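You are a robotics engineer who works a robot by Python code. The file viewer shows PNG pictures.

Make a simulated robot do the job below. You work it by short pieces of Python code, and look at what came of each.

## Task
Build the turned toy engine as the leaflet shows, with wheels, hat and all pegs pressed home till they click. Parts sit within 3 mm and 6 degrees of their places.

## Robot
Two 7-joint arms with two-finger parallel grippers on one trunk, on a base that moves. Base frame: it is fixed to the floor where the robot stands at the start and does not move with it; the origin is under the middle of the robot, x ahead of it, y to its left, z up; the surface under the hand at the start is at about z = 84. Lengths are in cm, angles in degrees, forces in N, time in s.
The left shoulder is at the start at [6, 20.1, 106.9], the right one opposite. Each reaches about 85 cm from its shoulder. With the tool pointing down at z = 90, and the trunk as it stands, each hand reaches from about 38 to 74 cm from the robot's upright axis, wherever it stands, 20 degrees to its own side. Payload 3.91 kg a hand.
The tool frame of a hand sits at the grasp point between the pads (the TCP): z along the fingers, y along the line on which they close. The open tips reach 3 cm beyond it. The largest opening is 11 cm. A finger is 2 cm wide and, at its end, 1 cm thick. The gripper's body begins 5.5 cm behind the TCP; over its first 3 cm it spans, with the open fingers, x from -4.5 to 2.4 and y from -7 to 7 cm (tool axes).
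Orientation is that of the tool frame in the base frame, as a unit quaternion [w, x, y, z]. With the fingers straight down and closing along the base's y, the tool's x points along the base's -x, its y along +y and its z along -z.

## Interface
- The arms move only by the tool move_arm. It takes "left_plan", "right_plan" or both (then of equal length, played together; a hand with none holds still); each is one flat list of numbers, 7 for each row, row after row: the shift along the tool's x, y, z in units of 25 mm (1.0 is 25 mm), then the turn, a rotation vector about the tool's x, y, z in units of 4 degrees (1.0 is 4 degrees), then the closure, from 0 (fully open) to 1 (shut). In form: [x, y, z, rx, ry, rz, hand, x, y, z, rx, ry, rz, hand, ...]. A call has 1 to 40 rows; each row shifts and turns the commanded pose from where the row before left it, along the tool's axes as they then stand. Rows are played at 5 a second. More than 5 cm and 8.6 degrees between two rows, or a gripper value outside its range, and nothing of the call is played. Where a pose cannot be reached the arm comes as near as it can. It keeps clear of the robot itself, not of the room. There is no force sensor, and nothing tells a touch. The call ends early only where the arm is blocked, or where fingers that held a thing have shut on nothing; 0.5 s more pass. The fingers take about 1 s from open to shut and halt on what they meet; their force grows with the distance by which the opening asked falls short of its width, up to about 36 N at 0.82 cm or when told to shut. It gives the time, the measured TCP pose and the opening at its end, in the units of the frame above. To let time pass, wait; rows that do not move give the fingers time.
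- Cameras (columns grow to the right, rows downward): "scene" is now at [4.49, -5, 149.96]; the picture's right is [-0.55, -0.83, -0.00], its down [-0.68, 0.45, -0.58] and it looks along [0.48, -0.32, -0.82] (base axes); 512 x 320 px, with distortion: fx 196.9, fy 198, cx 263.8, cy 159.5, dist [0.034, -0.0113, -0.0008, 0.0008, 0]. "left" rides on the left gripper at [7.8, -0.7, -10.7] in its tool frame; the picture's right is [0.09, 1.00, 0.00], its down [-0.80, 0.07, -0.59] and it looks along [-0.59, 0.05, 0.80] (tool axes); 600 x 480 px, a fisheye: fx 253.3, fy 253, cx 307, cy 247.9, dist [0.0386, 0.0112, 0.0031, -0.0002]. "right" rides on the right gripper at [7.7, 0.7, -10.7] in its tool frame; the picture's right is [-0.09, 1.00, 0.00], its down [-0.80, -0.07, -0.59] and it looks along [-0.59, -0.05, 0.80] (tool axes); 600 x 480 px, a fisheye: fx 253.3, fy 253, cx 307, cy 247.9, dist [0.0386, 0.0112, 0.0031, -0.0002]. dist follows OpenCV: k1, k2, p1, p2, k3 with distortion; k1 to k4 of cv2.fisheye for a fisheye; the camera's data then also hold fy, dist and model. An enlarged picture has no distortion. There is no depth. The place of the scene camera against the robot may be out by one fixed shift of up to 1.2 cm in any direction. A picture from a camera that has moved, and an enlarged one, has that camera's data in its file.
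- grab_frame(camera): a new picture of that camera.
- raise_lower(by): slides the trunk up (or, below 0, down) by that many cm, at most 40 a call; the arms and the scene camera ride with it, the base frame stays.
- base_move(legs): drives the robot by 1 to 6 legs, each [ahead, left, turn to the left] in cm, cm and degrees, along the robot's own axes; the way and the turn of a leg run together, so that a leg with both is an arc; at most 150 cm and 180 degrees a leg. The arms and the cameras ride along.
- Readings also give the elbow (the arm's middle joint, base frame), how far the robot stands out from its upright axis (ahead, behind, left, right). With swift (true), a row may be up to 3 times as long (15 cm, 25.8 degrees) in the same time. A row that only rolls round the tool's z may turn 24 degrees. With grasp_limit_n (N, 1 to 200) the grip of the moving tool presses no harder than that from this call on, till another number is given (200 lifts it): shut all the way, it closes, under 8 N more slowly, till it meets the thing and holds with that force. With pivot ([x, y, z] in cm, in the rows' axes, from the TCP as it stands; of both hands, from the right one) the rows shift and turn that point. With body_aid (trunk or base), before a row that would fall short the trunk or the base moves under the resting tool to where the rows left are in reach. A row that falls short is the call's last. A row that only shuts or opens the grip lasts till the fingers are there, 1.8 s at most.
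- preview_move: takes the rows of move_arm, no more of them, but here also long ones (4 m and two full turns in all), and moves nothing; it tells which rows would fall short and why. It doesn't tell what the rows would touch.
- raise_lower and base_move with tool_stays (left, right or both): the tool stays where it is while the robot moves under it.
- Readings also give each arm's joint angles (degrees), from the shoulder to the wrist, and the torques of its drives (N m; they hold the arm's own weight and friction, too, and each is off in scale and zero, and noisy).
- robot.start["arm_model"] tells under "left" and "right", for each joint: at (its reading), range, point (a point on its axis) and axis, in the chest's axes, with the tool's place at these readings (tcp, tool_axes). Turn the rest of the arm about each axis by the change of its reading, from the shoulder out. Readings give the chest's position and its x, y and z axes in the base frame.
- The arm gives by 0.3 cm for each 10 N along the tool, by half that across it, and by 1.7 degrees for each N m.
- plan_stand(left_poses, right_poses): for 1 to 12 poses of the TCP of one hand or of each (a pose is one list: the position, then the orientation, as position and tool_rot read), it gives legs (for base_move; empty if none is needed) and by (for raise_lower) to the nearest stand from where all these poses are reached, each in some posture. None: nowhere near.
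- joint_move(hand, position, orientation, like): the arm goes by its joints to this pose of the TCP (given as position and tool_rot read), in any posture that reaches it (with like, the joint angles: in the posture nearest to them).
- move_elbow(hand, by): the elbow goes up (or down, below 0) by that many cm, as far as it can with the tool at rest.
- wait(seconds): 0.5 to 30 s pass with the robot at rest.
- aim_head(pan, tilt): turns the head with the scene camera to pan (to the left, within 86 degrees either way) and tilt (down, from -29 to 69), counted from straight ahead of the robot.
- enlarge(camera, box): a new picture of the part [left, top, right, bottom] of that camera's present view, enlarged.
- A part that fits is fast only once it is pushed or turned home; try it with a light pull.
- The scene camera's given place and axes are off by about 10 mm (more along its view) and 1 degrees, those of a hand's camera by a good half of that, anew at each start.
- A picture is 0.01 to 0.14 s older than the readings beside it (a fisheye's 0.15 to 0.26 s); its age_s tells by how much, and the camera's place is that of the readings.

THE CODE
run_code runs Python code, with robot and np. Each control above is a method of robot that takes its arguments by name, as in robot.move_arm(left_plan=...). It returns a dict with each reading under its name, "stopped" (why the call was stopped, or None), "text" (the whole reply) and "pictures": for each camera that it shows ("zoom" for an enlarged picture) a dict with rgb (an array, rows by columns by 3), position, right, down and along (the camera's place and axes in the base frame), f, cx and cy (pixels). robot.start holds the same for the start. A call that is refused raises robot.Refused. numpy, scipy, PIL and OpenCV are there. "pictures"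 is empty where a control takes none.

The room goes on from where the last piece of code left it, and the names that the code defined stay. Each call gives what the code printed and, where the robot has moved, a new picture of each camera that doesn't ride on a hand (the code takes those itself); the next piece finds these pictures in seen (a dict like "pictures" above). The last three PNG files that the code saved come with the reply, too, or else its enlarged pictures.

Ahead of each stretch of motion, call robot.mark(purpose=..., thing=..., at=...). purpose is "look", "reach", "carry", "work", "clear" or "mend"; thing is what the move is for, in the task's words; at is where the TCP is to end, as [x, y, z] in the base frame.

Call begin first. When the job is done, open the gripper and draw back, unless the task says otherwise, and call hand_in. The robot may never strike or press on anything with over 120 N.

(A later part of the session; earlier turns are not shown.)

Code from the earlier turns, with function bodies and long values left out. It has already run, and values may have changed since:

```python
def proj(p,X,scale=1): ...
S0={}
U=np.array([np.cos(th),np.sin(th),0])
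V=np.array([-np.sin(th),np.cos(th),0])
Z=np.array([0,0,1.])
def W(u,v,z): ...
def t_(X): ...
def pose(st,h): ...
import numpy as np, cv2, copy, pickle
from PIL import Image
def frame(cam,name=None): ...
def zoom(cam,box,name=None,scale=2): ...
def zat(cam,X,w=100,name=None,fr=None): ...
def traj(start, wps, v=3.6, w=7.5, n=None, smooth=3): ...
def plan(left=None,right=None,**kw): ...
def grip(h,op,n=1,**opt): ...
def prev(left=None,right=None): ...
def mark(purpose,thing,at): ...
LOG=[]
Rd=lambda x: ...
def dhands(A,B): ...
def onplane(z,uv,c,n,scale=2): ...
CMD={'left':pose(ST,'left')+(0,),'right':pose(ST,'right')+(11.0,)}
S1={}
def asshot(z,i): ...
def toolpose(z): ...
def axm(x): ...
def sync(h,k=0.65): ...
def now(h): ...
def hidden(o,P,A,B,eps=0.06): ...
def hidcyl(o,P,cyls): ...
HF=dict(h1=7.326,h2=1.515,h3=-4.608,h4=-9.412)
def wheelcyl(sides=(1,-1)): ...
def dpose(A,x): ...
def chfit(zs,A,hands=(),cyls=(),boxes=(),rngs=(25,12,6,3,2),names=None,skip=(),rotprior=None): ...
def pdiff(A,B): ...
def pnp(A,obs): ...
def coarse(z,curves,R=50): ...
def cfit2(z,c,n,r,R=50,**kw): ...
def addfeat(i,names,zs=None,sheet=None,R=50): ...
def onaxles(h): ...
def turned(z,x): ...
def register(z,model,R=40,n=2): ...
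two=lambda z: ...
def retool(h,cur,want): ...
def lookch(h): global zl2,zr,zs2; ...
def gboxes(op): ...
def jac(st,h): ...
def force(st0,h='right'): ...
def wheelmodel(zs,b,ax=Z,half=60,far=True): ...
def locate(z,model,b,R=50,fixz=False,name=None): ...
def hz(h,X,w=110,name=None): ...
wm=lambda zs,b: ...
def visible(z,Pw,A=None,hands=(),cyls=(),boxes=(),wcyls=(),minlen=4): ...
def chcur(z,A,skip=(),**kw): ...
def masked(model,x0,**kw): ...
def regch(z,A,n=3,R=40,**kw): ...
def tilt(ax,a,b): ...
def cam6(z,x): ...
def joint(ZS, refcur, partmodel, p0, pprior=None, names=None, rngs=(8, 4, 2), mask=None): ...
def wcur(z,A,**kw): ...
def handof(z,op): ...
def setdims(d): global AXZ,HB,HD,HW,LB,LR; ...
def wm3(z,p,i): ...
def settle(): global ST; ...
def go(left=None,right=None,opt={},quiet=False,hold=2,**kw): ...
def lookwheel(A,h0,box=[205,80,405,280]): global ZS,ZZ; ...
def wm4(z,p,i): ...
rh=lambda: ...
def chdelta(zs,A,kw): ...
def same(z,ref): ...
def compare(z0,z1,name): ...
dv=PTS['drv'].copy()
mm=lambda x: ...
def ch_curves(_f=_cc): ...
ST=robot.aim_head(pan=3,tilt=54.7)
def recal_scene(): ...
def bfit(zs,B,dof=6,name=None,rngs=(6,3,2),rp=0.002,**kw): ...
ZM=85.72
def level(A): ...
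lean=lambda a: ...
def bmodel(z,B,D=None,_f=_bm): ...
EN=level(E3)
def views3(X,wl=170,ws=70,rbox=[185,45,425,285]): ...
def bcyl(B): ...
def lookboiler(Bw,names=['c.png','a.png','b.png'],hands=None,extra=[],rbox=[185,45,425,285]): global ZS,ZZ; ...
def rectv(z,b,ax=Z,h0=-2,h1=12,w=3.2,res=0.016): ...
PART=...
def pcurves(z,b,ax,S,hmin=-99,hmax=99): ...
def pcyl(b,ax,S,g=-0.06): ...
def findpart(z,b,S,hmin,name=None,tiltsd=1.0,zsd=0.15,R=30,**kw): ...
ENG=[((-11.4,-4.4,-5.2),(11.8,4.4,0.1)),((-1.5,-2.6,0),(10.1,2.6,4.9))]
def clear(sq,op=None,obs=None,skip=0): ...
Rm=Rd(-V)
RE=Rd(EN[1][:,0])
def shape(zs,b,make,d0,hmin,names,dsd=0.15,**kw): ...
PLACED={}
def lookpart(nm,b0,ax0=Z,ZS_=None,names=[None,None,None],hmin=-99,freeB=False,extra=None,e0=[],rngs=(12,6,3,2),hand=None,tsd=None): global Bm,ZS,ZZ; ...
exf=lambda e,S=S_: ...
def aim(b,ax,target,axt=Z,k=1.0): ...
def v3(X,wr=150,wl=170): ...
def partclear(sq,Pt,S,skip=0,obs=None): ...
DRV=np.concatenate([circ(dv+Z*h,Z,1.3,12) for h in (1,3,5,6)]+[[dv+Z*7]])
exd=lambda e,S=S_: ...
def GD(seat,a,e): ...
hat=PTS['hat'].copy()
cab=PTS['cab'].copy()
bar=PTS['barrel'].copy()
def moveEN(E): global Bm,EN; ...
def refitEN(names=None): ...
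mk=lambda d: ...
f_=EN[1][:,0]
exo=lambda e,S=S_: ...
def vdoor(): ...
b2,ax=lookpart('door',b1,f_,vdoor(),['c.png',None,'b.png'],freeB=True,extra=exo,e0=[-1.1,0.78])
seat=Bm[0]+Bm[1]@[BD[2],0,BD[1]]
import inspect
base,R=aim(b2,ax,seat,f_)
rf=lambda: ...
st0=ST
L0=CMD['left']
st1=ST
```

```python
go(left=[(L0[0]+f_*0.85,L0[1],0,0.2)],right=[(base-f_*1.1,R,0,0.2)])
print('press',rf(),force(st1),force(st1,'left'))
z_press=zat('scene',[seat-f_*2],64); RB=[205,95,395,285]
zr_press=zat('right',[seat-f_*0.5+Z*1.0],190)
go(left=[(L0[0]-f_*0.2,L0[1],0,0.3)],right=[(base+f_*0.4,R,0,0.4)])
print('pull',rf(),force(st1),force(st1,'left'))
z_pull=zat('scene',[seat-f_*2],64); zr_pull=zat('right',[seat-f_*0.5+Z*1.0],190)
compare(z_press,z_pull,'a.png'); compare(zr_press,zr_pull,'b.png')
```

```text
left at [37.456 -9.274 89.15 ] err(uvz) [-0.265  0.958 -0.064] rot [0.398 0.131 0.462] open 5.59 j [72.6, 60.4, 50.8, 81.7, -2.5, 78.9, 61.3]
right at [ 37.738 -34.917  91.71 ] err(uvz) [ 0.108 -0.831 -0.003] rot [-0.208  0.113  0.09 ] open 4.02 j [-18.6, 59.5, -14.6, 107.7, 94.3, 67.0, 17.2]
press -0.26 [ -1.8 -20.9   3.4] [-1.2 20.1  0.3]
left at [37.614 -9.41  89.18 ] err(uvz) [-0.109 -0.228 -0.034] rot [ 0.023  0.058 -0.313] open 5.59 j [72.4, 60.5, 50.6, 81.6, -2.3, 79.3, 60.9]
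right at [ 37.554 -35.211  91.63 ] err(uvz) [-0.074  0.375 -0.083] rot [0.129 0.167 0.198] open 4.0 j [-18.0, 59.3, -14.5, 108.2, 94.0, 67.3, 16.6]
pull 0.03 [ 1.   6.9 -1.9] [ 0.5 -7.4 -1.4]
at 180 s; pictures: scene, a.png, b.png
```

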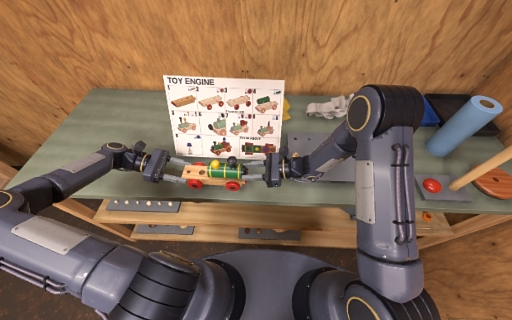

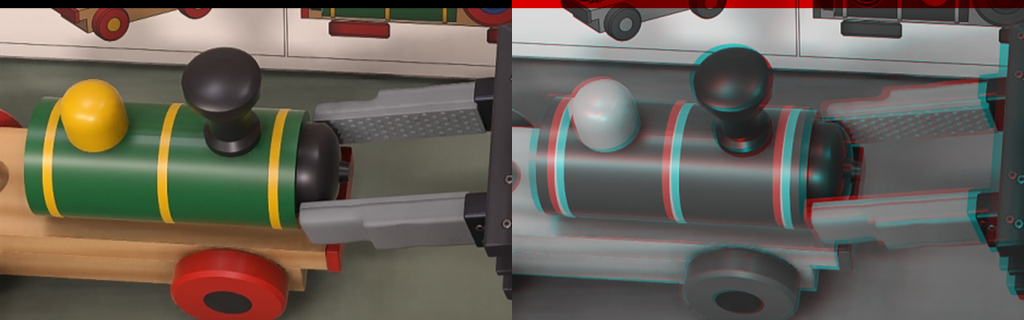

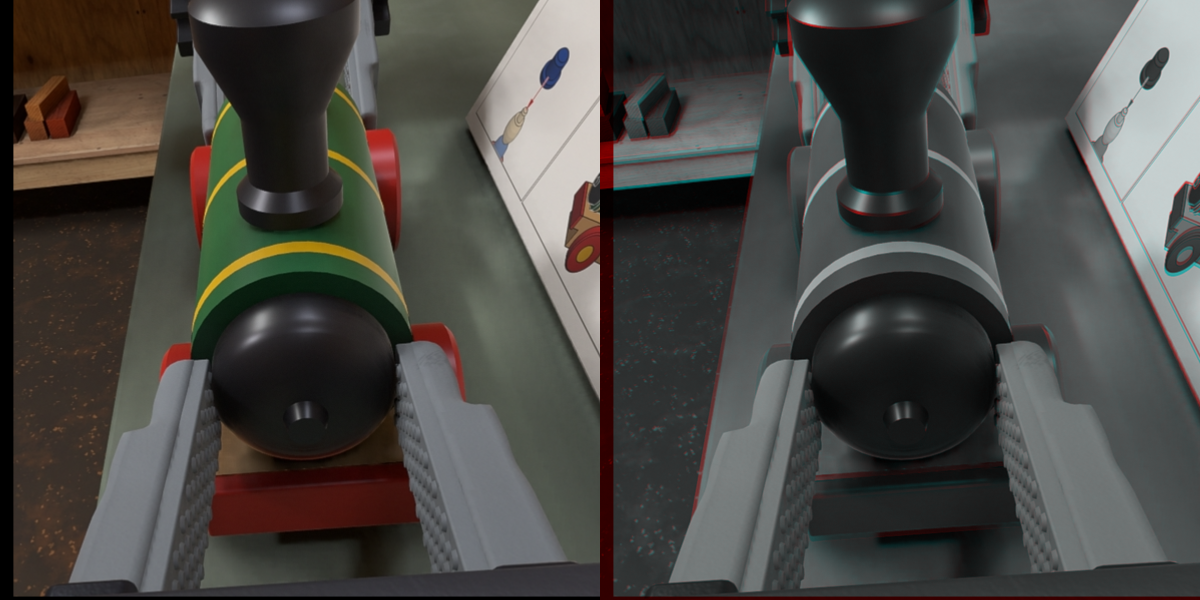

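```python
zoom('scene',[160,70,290,165],'a.png')
print(t_(cab),t_(bar),t_(dv),t_(hat)); print(t_(Rm[:,0]),t_(Rm[:,1]),t_(Rm[:,2])); print(t_(RE[:,0]),t_(RE[:,1]),t_(RE[:,2]))
def crop(z,X,half=5.0,size=500):
    u=proj(z,X)[0]; s=np.linalg.norm(proj(z,X+np.array(z['right'])*half)[0]-u)
    return np.array(Image.fromarray(z['rgb']).crop([int(t) for t in (*(u-s),*(u+s))]).resize((size,size),Image.BICUBIC))
zs=[asshot(S1['b'],10),asshot(S0['p2_s'],0)]
Image.fromarray(np.vstack([np.hstack([crop(z,cab+Z*2.5) for z in zs]),np.hstack([crop(z,bar+Z*1.5) for z in zs])])).save('b.png')
zs=[asshot(S1['a'],10),asshot(S0['p1_r'],2),asshot(S1['drv'],12)]
zs2=[asshot(S1['a'],10),asshot(S0['p1_r'],2),asshot(S1['hat'],12)]
Image.fromarray(np.vstack([np.hstack([crop(z,dv+Z*3.5) for z in zs]),np.hstack([crop(z,hat+Z*1.,3) for z in zs2])])).save('c.png')
```

```text
[ 58.73  -82.539  85.72 ] [ 51.014 -83.054  85.72 ] [ 45.484 -51.     85.76 ] [ 42.401 -56.491  85.72 ]
[-0. -1.  0.] [-1. -0.  0.] [ 0.  0. -1.]
[-0.002 -1.     0.   ] [-1.     0.002  0.   ] [ 0.  0. -1.]
at 180 s; pictures: a.png, b.png, c.png
```

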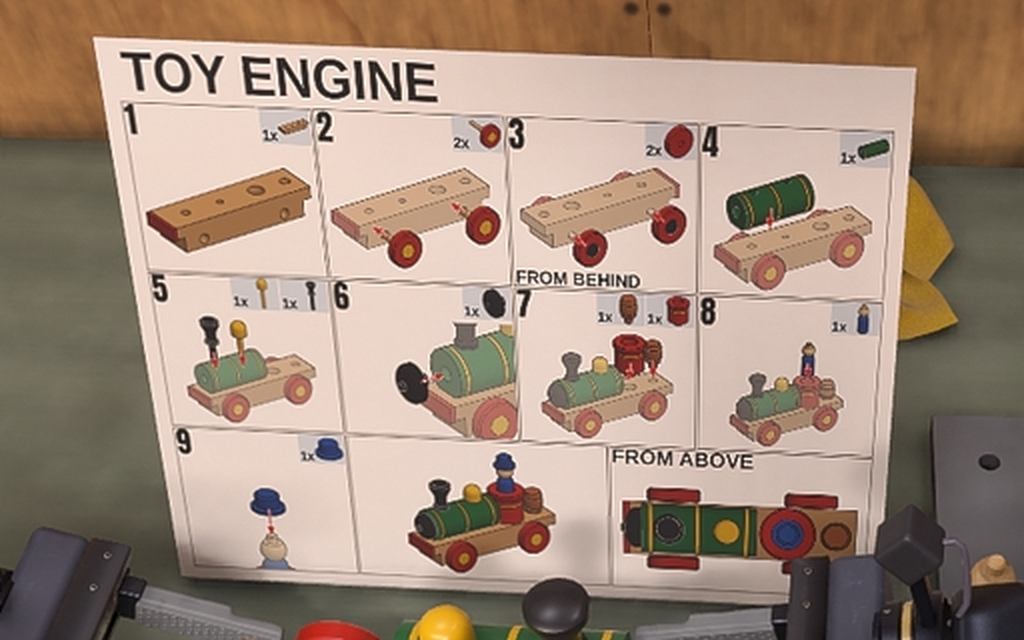

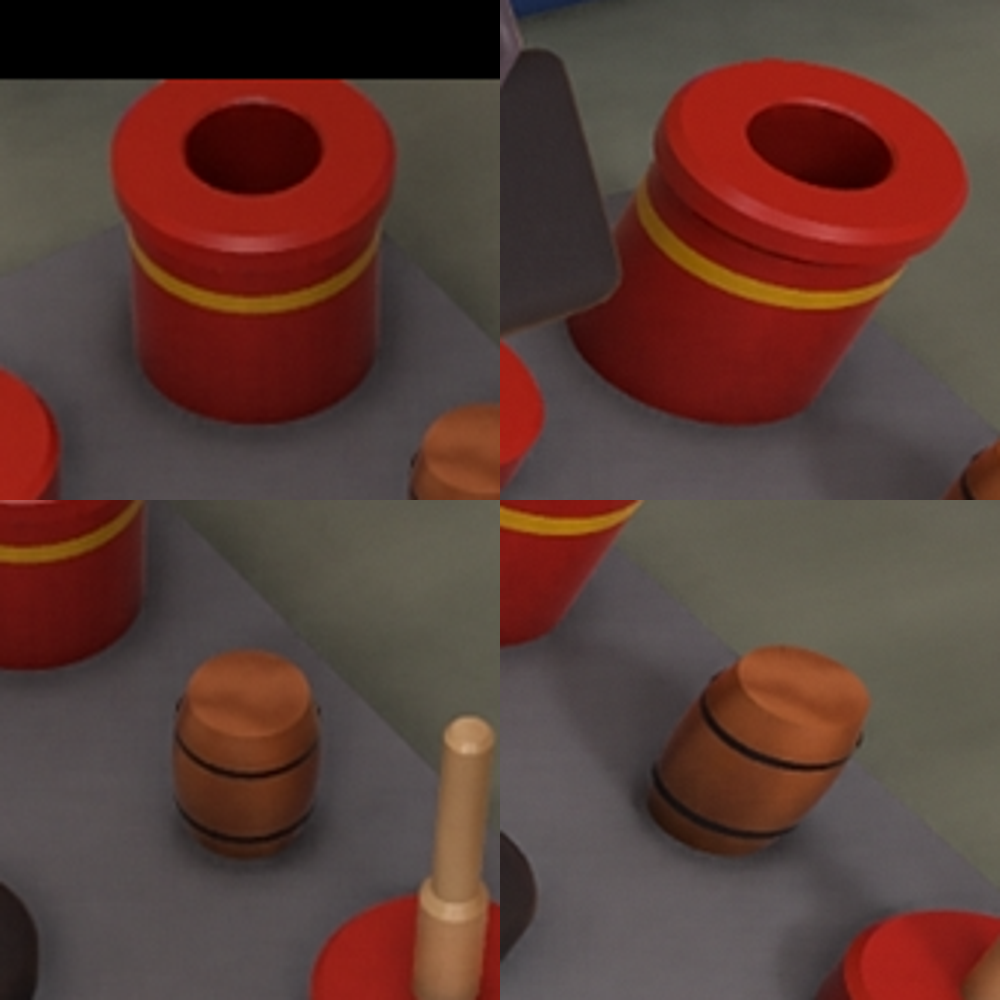

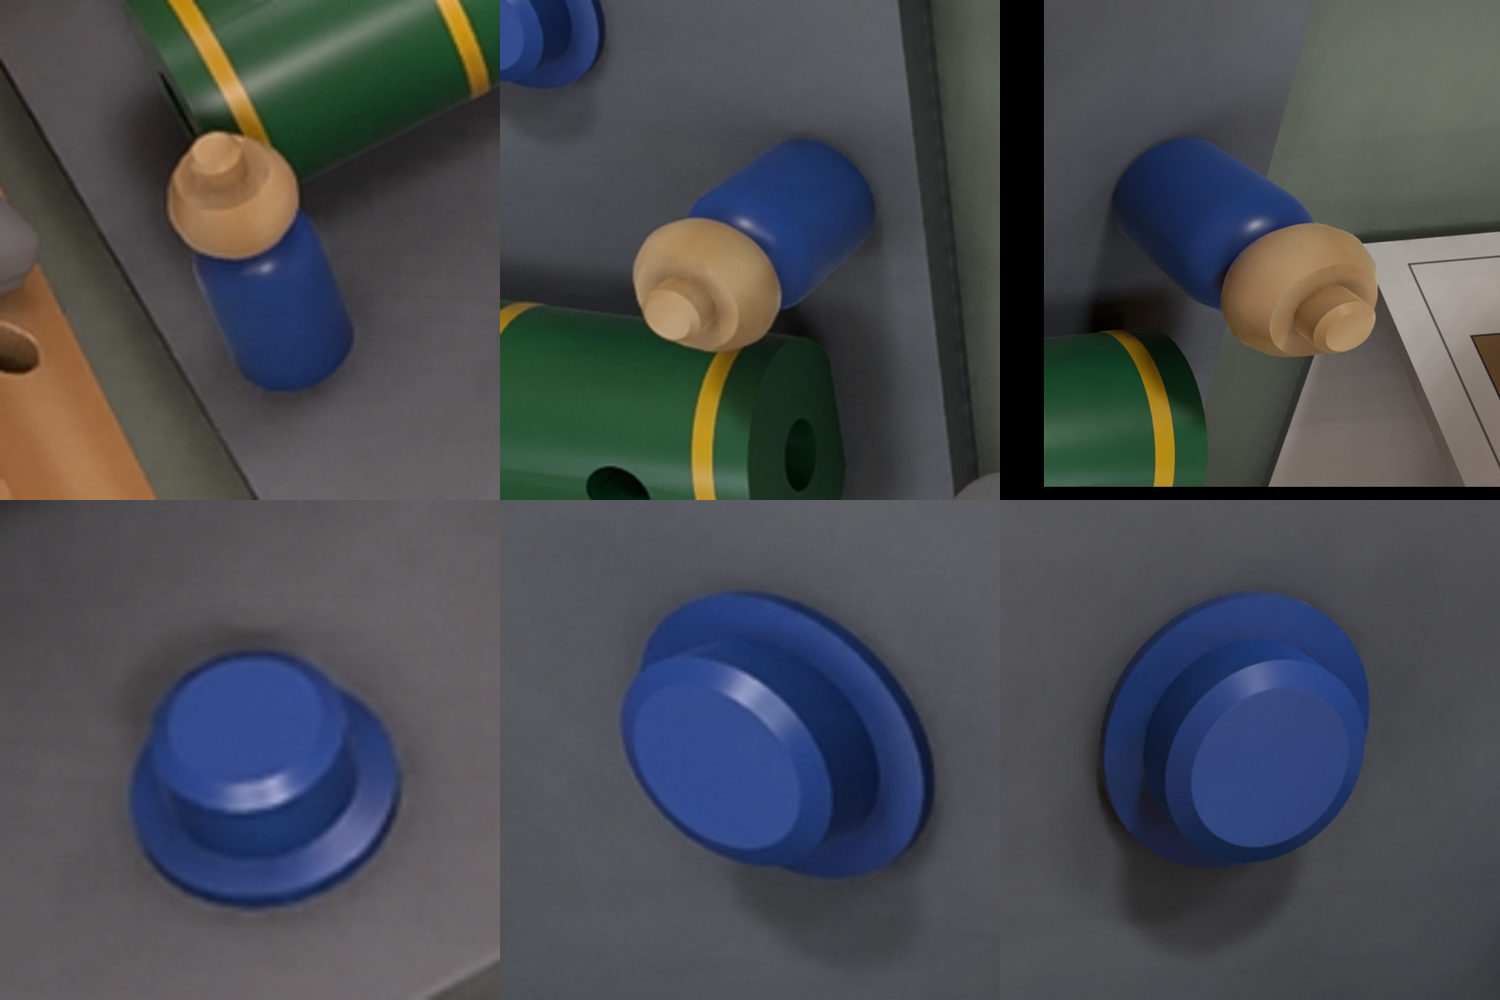

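```python
print([j['range'] for j in robot.start['arm_model']['right']['joints']] if isinstance(robot.start['arm_model']['right'],dict) and 'joints' in robot.start['arm_model']['right'] else robot.start['arm_model']['right'])
print(type(LOG[-1]), len(LOG))
for L in LOG[-26:]:
    st=[x for x in L if isinstance(x,dict) and 'right_position' in x][0] if not isinstance(L,dict) else L
    p,Rr=pose(st,'right'); print(t_(p).round(1),t_(Rr[:,0]).round(2),st['right_joint angles'],st['right_opening'])
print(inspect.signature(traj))
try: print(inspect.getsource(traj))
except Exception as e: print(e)
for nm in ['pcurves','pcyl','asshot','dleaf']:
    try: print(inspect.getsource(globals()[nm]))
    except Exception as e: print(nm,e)
```

```text
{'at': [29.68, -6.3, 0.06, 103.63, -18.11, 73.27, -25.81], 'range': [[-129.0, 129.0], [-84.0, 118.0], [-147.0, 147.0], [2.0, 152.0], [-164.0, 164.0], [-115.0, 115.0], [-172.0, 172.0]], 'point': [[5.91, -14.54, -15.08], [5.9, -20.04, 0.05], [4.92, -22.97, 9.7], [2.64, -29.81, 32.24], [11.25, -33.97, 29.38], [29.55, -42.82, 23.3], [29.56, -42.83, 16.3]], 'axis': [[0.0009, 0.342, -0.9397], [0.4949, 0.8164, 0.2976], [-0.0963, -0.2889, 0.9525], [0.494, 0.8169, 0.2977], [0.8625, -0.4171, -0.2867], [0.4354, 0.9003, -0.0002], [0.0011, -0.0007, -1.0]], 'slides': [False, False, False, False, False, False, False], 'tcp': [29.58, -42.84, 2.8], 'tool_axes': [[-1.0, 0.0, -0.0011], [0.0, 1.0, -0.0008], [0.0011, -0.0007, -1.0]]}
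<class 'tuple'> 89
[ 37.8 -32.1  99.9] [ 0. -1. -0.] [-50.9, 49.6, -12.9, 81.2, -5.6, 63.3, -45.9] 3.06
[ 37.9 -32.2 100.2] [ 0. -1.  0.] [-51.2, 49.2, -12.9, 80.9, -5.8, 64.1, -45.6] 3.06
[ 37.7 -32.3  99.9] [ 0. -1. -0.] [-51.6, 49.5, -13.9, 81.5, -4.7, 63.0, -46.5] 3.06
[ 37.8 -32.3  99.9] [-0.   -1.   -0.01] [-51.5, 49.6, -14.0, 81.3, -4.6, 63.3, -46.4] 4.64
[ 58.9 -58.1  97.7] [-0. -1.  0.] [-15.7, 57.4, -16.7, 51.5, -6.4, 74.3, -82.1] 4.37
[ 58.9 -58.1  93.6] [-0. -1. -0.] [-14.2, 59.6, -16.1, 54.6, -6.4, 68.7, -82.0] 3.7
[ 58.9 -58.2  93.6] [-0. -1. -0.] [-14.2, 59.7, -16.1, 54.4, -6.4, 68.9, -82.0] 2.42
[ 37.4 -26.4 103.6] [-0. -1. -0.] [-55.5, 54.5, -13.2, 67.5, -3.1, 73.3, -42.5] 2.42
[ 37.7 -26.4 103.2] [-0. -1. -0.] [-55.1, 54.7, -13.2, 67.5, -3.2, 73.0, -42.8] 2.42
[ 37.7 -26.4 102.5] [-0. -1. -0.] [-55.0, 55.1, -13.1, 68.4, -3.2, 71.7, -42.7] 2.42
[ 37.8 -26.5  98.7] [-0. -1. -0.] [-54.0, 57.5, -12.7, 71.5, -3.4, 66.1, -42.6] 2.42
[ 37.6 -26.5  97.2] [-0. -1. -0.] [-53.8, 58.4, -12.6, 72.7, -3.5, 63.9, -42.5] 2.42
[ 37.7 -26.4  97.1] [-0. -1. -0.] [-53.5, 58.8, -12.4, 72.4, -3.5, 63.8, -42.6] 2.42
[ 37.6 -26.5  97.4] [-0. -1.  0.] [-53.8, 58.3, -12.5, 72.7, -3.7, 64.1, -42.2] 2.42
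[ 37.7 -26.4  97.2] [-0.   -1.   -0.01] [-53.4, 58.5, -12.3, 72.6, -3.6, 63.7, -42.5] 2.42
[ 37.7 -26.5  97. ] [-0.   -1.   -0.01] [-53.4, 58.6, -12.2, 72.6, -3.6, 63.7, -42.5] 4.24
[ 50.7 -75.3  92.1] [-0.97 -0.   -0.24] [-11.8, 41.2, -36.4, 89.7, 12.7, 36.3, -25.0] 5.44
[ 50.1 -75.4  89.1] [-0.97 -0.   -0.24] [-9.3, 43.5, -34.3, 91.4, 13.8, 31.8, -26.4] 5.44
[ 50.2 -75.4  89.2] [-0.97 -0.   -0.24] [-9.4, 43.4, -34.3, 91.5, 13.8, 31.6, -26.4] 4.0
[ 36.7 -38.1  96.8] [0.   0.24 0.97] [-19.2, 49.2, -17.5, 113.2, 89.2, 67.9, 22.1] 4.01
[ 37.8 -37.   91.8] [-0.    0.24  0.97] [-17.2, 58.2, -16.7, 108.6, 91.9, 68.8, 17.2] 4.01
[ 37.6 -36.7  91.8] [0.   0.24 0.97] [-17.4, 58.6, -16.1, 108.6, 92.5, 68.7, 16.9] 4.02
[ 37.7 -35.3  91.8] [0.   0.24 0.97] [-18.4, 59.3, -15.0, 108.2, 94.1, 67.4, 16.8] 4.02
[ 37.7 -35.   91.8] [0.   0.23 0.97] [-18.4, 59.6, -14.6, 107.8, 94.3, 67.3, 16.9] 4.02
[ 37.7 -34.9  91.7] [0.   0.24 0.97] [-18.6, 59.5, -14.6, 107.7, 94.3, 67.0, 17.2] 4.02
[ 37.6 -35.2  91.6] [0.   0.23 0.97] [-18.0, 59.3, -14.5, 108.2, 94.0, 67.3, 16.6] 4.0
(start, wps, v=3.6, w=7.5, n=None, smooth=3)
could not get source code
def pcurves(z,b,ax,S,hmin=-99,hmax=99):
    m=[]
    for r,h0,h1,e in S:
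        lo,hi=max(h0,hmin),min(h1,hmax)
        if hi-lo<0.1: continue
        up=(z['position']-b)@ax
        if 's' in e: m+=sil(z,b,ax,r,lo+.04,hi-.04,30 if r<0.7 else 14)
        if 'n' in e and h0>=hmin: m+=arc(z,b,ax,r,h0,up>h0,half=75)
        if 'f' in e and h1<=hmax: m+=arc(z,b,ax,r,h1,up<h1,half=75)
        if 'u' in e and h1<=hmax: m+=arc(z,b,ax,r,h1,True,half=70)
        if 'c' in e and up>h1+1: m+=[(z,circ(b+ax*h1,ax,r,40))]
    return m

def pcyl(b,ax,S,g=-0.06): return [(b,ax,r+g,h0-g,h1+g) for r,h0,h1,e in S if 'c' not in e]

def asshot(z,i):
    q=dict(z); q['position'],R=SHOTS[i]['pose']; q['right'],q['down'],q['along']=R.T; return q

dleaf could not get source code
at 180 s; pictures: none, as the robot has not moved
```

```python
PLACED['door']=(seat.copy(),f_.copy())
ENG.append(((10.0,-2.1,0.1),(12.1,2.1,4.35)))
Rb=Rd(-U)
mkbar=lambda d:[(d[0],0,0.12,'n'),(d[1],d[3]/2-0.2,d[3]/2+0.2,'s'),(d[2],d[3]-0.15,d[3],'c'),(d[0],0.1,d[3]-0.1,'')]
bb,Sb=shape([asshot(S1['b'],10),asshot(S0['p2_s'],0)],bar,mkbar,[1.15,1.48,1.15,3.1],-1,'a.png',hands=[])
print(t_(bb))
cmd0=dict(CMD); Rc=CMD['right'][1]
CMD['left']=L0; CMD['right']=(base-f_*0.08,Rc,5.4)
from scipy.spatial.transform import Rotation as Rot
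def slerp(A,B,s): return Rot.from_rotvec(Rot.from_matrix(B@A.T).as_rotvec()*s).as_matrix()@A
print(np.degrees(np.linalg.norm(Rot.from_matrix(Rb@Rc.T).as_rotvec())))
wp=[(base+f_*1.7+Z*0.8,Rc,5.4,1.0),(W(36.7,-38.3,97.5),Rc,5.4,2.2),(W(38,-47,101),slerp(Rc,Rb,0.2),5.2),(W(47,-72,98),slerp(Rc,Rb,0.8),4.8),(bb+Z*7.2,Rb,4.6)]
sq=plan(right=wp); clear(sq,obs=DRV); prev(right=sq['right'])
CMD.update(cmd0)
```

```text
fit n 194 / 196 median px 0.16
[-0.3 -4.7] [1.402 1.452 1.213 2.571]
[ 51.566 -83.261  85.72 ]
112.6972259948433
24 {'leaf': 5.69, 'left': 19.8, 'eng': 0.14, 'low': 89.05, 'obs': 2.06}
every row is in reach
at 180 s; pictures: scene, a.png
```

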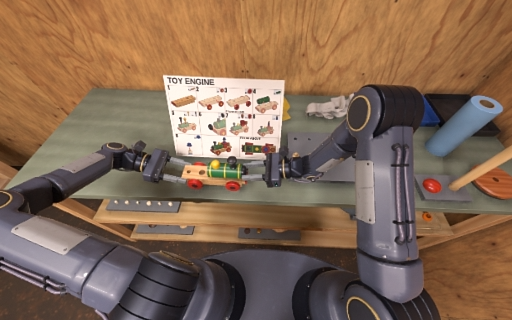

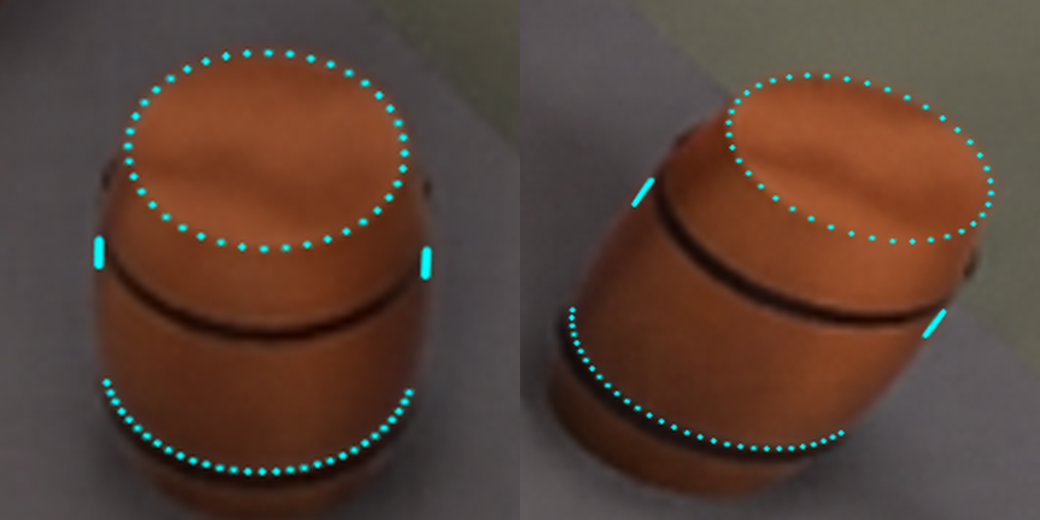

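```python
bar=W(51.0,-82.85,ZM)
mark('clear','black front cap',W(36.7,-38.3,97.5))
go(left=[(L0[0],L0[1],0,0.3)],right=[(base-f_*0.08,Rc,0,0.5)],hold=0)
grip('right',5.4)
wp[-1]=(bar+Z*7.6,Rb,4.6)
mark('reach','barrel',wp[-1][0])
sq=plan(right=wp); c=clear(sq,obs=DRV); assert c['obs']>1.5
go(right=wp)
sync('right',0.5)
zb=hz('right',[bar+Z*1.6],110,'a.png'); zcab=hz('right',[cab+Z*2.5],130,'b.png')
zat('scene',[EN[0]+EN[1]@[3,0,3]],70,'c.png')
```

```text
left at [37.81 -9.33 89.05] err(uvz) [ 0.087  0.052 -0.164] rot [-0.098  0.112 -0.071] open 5.59 j [72.1, 60.7, 50.5, 81.1, -2.3, 79.7, 61.0]
right at [ 37.556 -35.179  91.76 ] err(uvz) [-0.072 -0.073  0.047] rot [ 0.132  0.14  -0.028] open 4.0 j [-17.9, 59.5, -14.3, 108.0, 94.2, 67.2, 16.6]
right at [ 37.578 -35.06   91.63 ] err(uvz) [-0.051  0.046 -0.083] rot [0.129 0.167 0.198] open 5.4 j [-18.0, 59.7, -14.2, 107.9, 94.3, 67.1, 16.6]
23 {'leaf': 5.69, 'left': 19.8, 'eng': 0.15, 'low': 89.05, 'obs': 2.06}
right at [ 51.006 -82.8    93.16 ] err(uvz) [ 0.006  0.05  -0.16 ] rot [ 0.128 -0.1    0.219] open 4.51 j [-1.9, 48.0, -37.7, 68.9, 10.3, 61.6, -28.2]
at 188 s; pictures: scene, a.png, b.png, c.png
```

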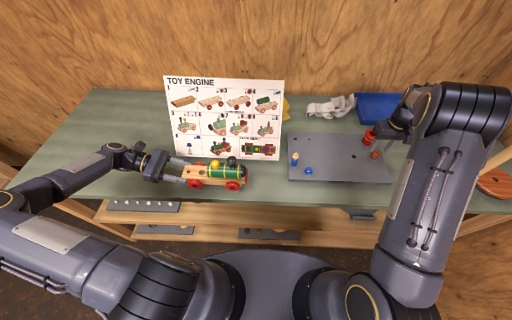

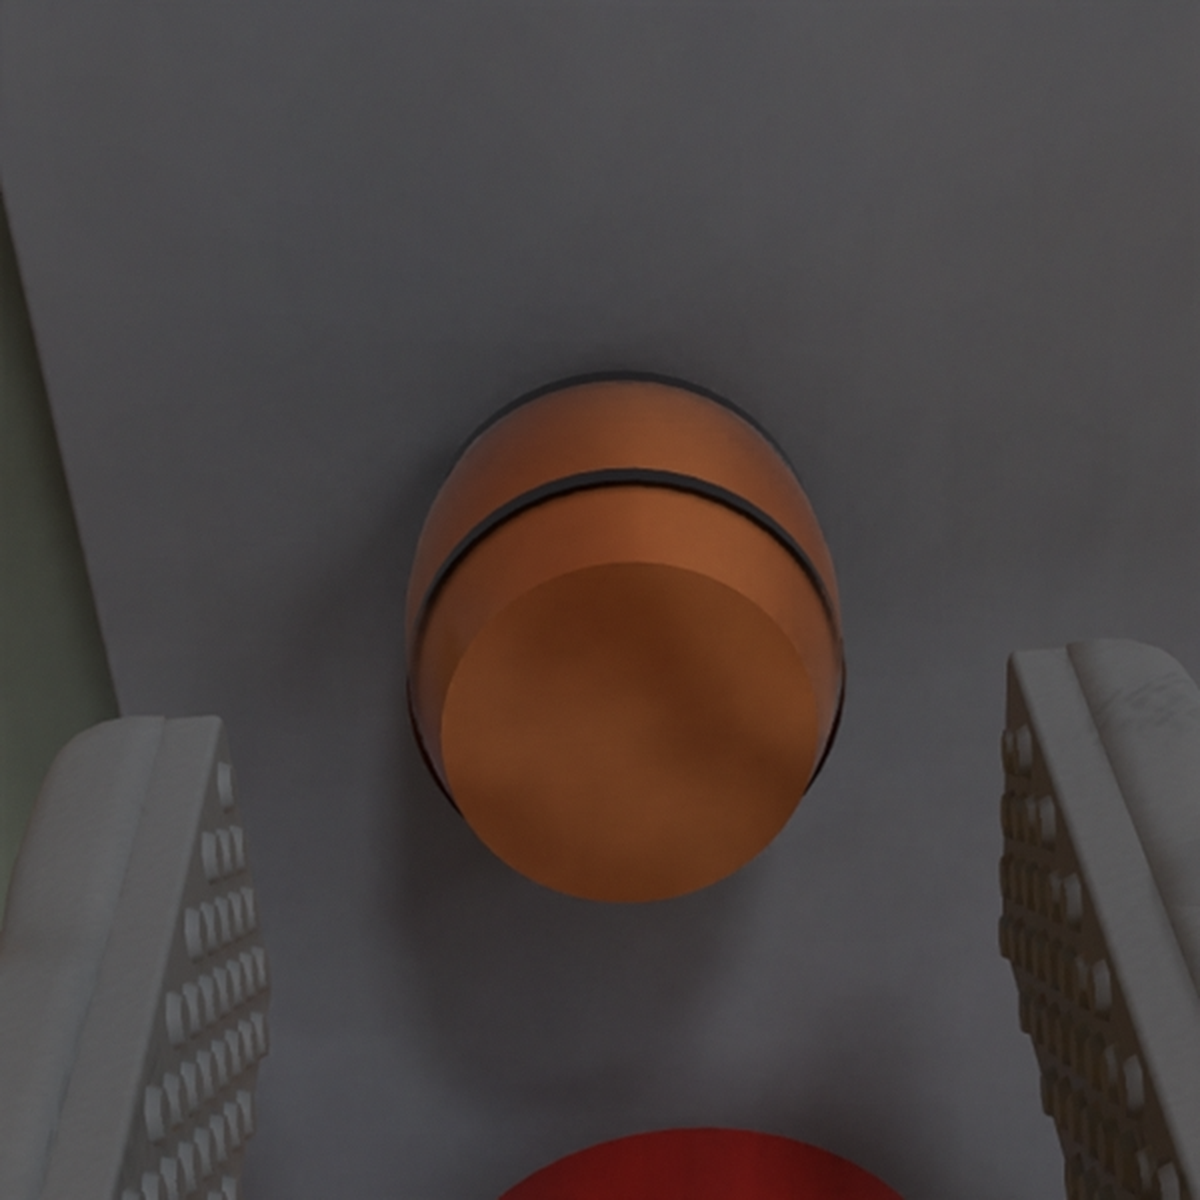

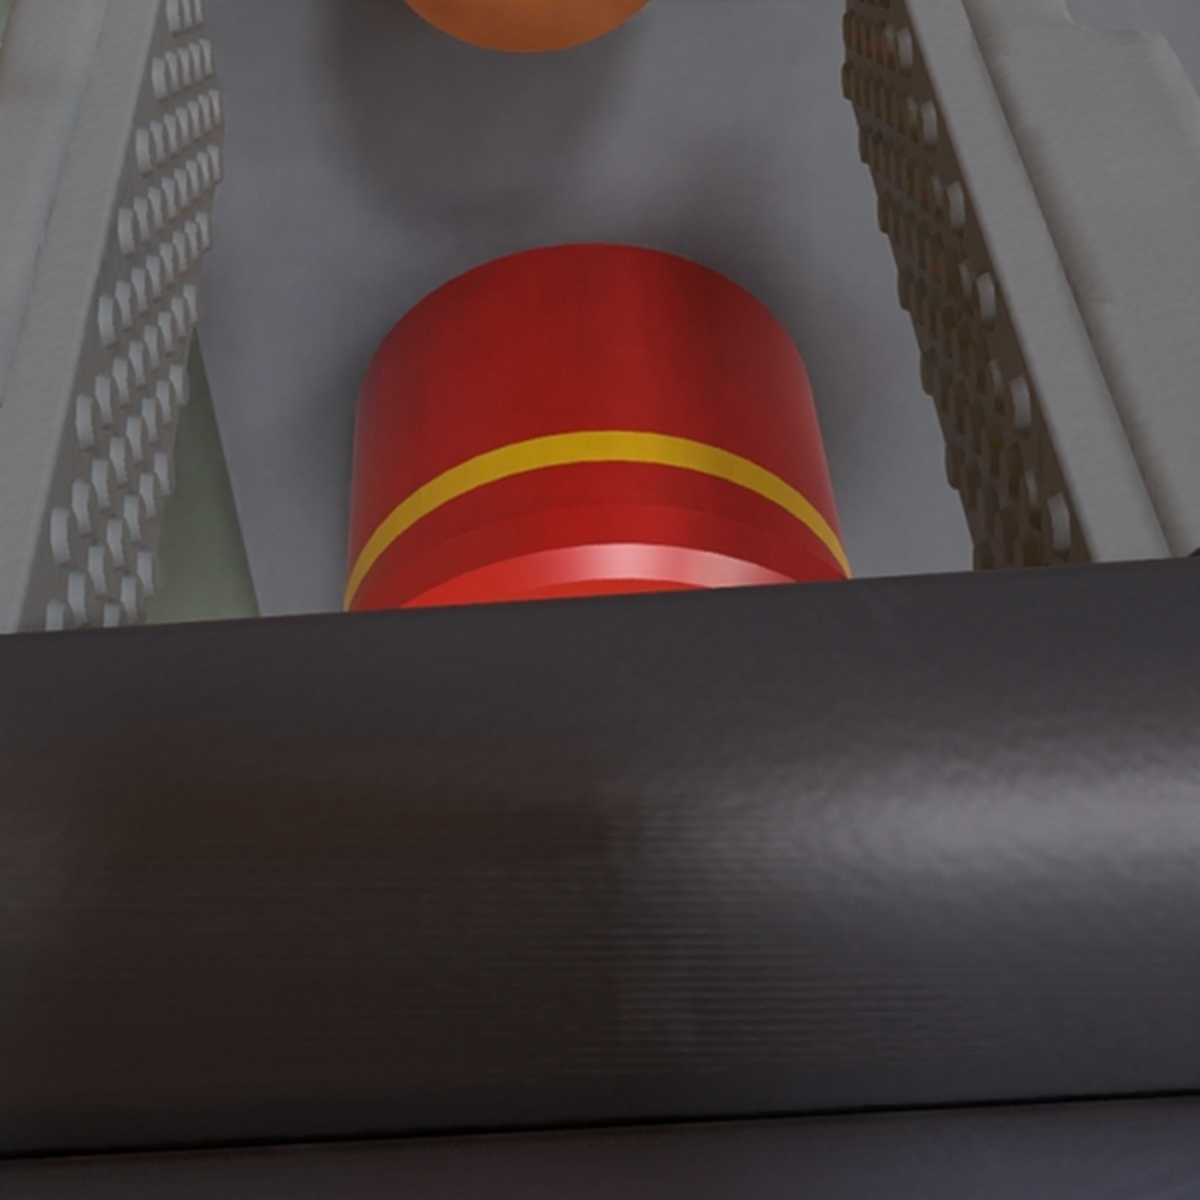

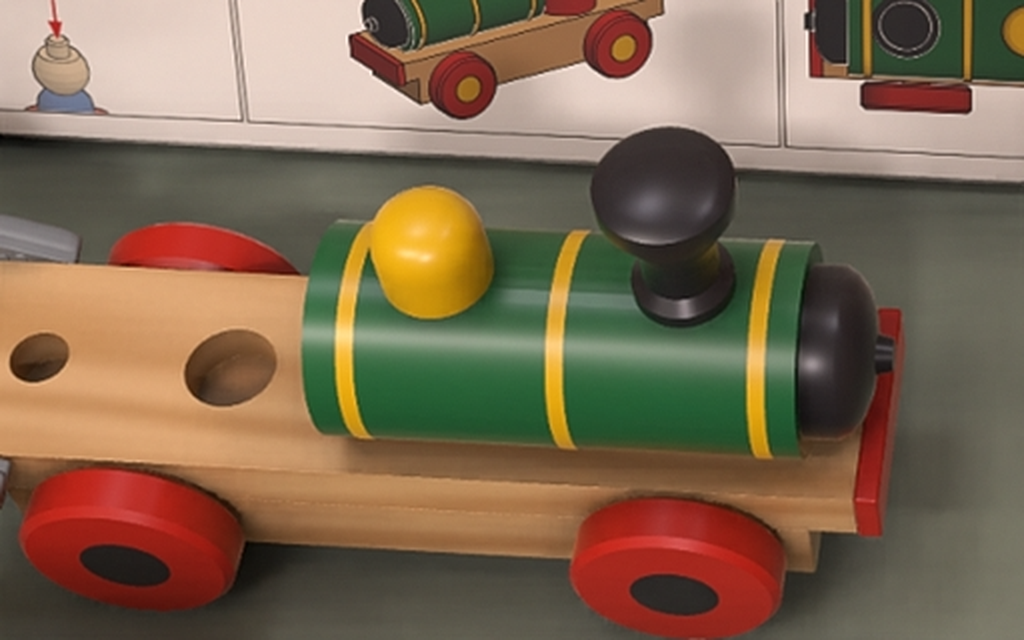

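```python
zsb=zat('scene',[bar+Z*1.6,cab+Z*2],56)
def mkbar(d):
    r0,rm,rh_,H,hh=d[:5]; w=0.09
    return [(r0,0,0.12,'n'),(rm,H/2-0.15,H/2+0.15,'s'),(r0,H-0.15,H,'c'),(r0,0.1,H-0.1,''),(rh_,hh-w,hh+w,'nu'),(rh_,H-hh-w,H-hh+w,'nu')]
# start from the top face in the hand picture
c=onplane(zb,np.array([629.5,732])/2,bar+Z*3.3,Z,1); print(t_(c))
b0=np.r_[c[:2],ZM]
bb,Sb=shape([zb,zsb,asshot(S1['b'],10)],b0,mkbar,[1.2,1.5,1.44,3.3,0.75],-1,'a.png',hands=[])
print(t_(bb))
Image.fromarray(np.hstack([crop(zsb,bar+Z*1.6,3),crop(zsb,cab+Z*2.5,5)])).save('b.png')
```

```text
[ 50.981 -82.733  89.02 ]
fit n 622 / 654 median px 0.33
[ 1.  -0.6  0.4 -1.2] [1.22  1.408 1.444 3.32  0.759]
[ 51.022 -82.742  85.72 ]
at 188 s; pictures: a.png, b.png
```

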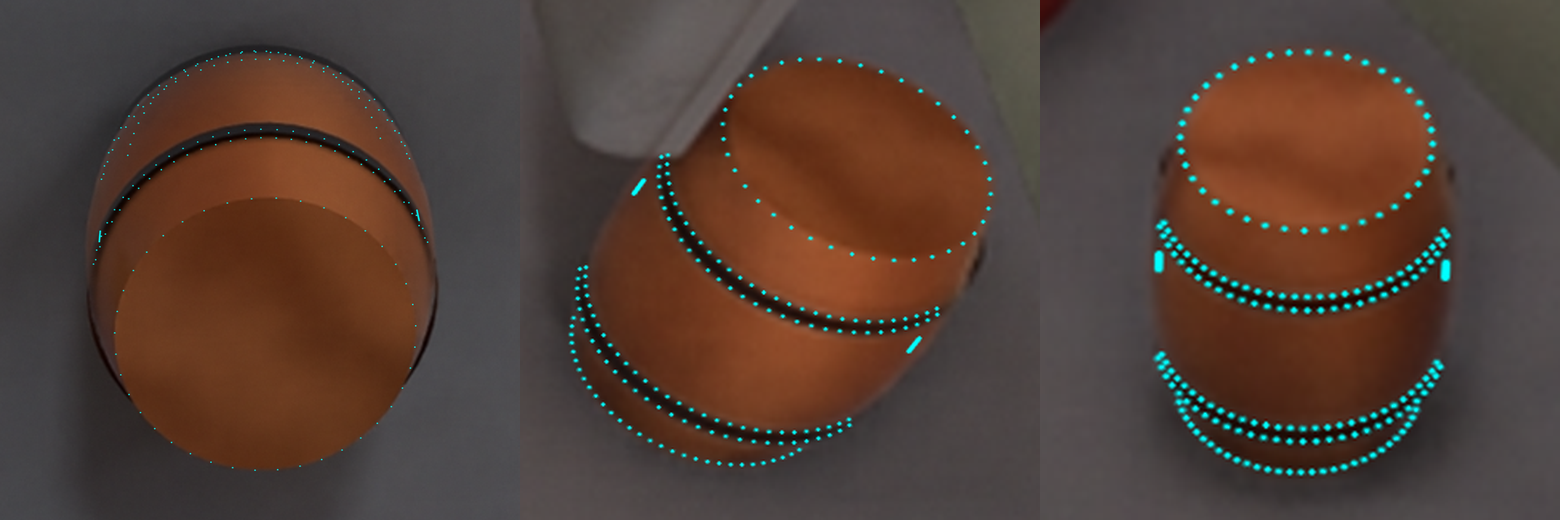

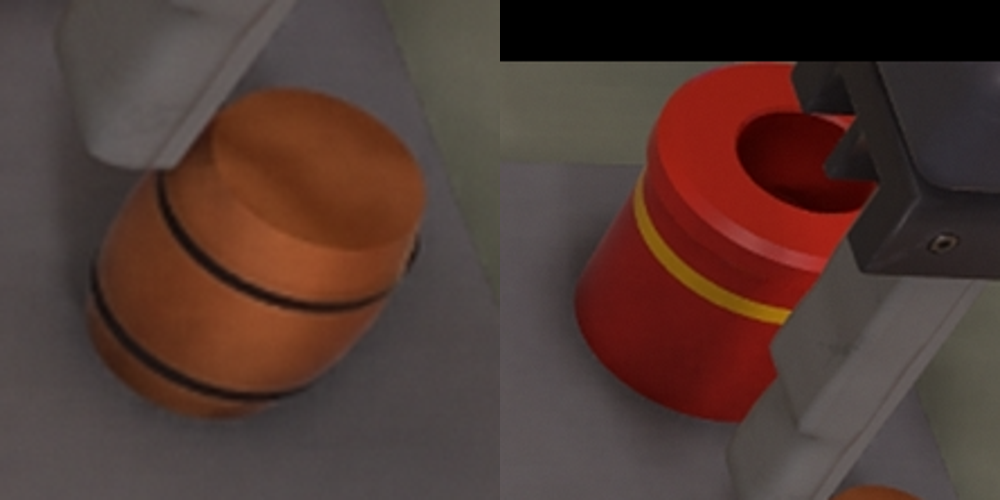

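```python
o=refitEN(['a.png','b.png'])
h4=EN[0]+EN[1]@[HF['h4'],0,0]
for dz in (3.6,3.8,4.0):
    print(dz,[dhands((h4+Z*dz,RE,op),now('left')) for op in (3.0,3.6,4.0)],[dhands(now('left'),(h4+Z*dz,RE,op)) for op in (3.0,3.6,4.0)])
def mkcab(d):
    rb,rr,H,rh_,hb=d[:5]
    return [(rb,0,H-1.0,'sn'),(rb+0.02,hb-0.19,hb+0.19,'nu'),(rr,H-0.8,H-0.25,'sf'),(rh_,H-0.2,H,'c'),(rr-0.25,H-0.25,H,'')]
cb,Sc=shape([zcab,asshot(S0['p2_s'],0),asshot(S1['b'],10)],cab,mkcab,[2.55,2.75,5.05,1.33,3.2],-1,'c.png',hands=[])
print(t_(cb))
```

```text
fit n 189 / 189 median px 0.12
left (array([-0.005, -0.001,  0.022]), array([-0.08, -0.04,  0.11]))
fit n 231 / 231 median px 0.14
scene (array([-0.009, -0.02 ,  0.053]), array([-0.07, -0.24, -0.1 ]))
3.6 [0.3, 0.21, 0.21] [0.38, 0.31, 0.31]
3.8 [0.45, 0.4, 0.4] [0.56, 0.51, 0.51]
4.0 [0.62, 0.58, 0.58] [0.74, 0.7, 0.7]
fit n 482 / 621 median px 0.26
[-1.6  0.4 -1.4  0.8] [2.459 2.773 4.948 1.328 3.182]
[ 58.67  -82.585  85.72 ]
at 188 s; pictures: a.png, b.png, c.png
```

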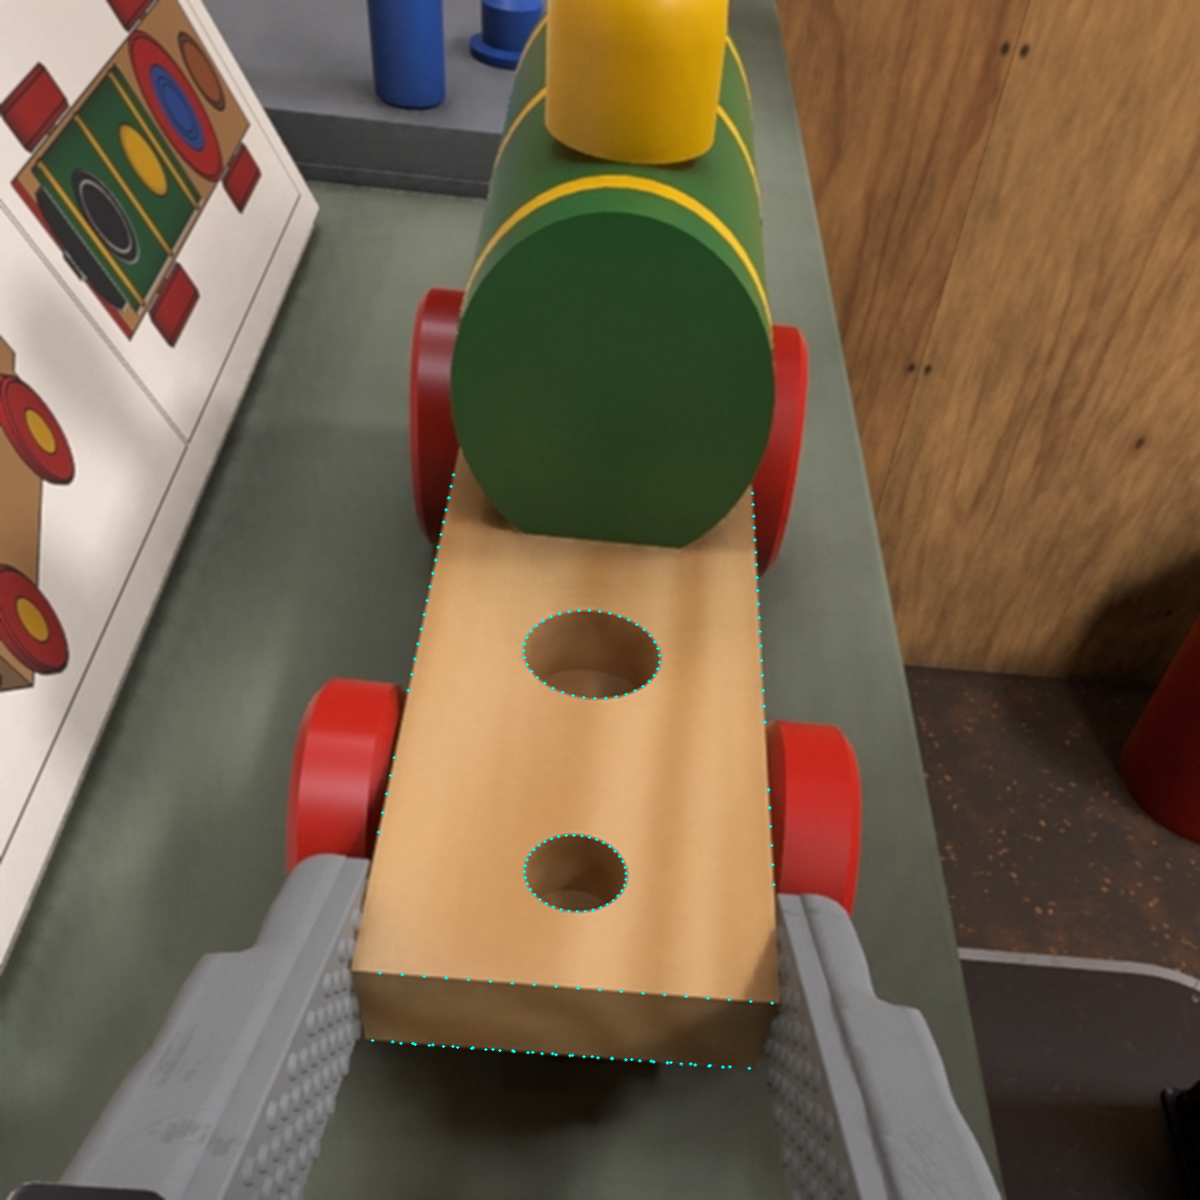

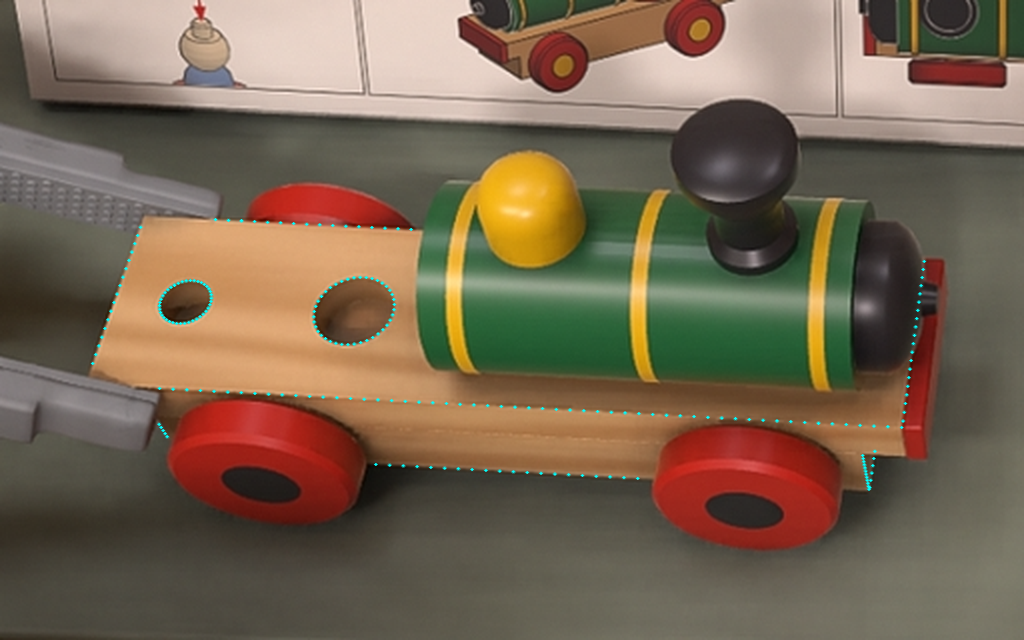

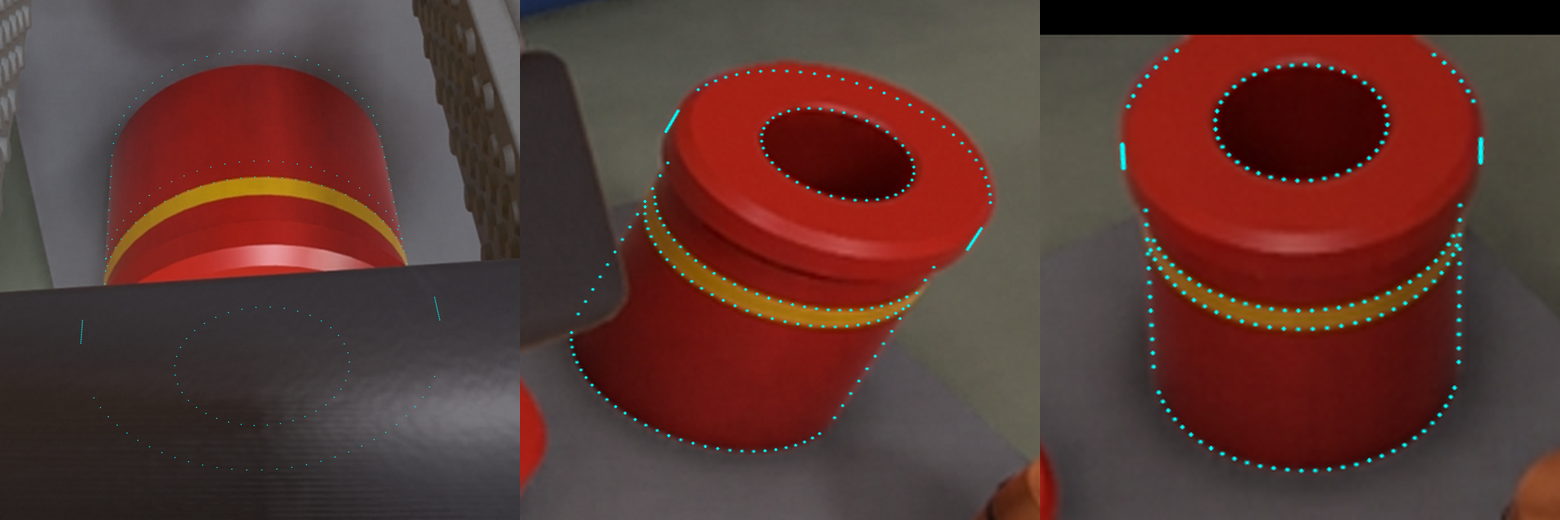

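```python
cab=W(59.05,-82.55,ZM)
def mkbar(d):
    r0,rm,rh_,H,hh,rp,Lp=d; w=0.075
    return [(r0,0,0.12,'n'),(rm,H/2-0.15,H/2+0.15,'s'),(r0,H-0.15,H,'c'),(r0,0.1,H-0.1,''),(rh_,hh-w,hh+w,'nu'),(rh_,H-hh-w,H-hh+w,'nu'),(rp,-Lp,0,'sn')]
DB=[1.22,1.51,1.455,3.32,0.76,0.655,1.2]; PART['barrel']=mkbar(DB)
G=bb+Z*3.95
mark('reach','barrel',G)
go(right=[(G,Rb,4.2,1.2)],hold=0)
grip('right',0,n=2)
assert 2.6<ST['right_opening']<3.2
settle_=None
z=hz('right',[bb+Z*1.6],130)
b1,ax1=findpart(z,bb,PART['barrel'],1.0,'a.png',hands=[now('right')])
Pt=CMD['right'][1].T@(b1-CMD['right'][0]); At=CMD['right'][1].T@ax1; print(Pt,At)
h4=EN[0]+EN[1]@[HF['h4'],0,0]
E=h4+Z*2.1-RE@Pt
wp=[(G+Z*2.2,Rb,0,0.8),(G+Z*6+V*1.5,Rb,0,2.2),(W(41,-50,104),slerp(Rb,RE,0.65),0),(W(37.3,-31,105.2),RE,0),(W(37.5,-19,104),RE,0),(E+Z*4.0+f_*0.5,RE,0,2.6),(E,RE,0,1.3)]
sq=plan(right=wp); clear(sq,op=3.0,obs=DRV); partclear(sq,Pt,PART['barrel'],obs=DRV); prev(right=sq['right'])
```

```text
right at [ 51.052 -82.696  89.71 ] err(uvz) [0.031 0.046 0.04 ] rot [0.114 0.014 0.219] open 4.19 j [-0.1, 51.0, -36.4, 69.7, 11.1, 57.6, -28.5]
right at [ 51.062 -82.693  89.72 ] err(uvz) [0.041 0.049 0.05 ] rot [0.1   0.128 0.105] open 2.78 j [-0.2, 51.1, -36.5, 69.6, 11.0, 57.7, -28.4]
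fit n 87 / 89 median px 0.33
found [ 51.056 -82.785  85.669] moved [ 0.034 -0.043 -0.051] tilt [-1.01  1.37]
[-0.034 -0.043  4.001] [ 0.018  0.024 -1.   ]
32 {'leaf': 10.4, 'left': 2.55, 'eng': 3.0, 'low': 86.82, 'obs': 7.85}
part to engine [48.4 48.4 48.4 48.2 47.7 46.3 43.9 40.7 37.3 33.9 30.6 27.2 24.  20.9 17.9 14.9 11.9  9.1  6.5  3.4  1.5  1.4  2.9  2.4  3.6  4.5  5.3  4.1  2.7  1.7  1.
  0.8] leaf 10.9 obs 6.3
every row is in reach
at 190 s; pictures: scene, a.png
```

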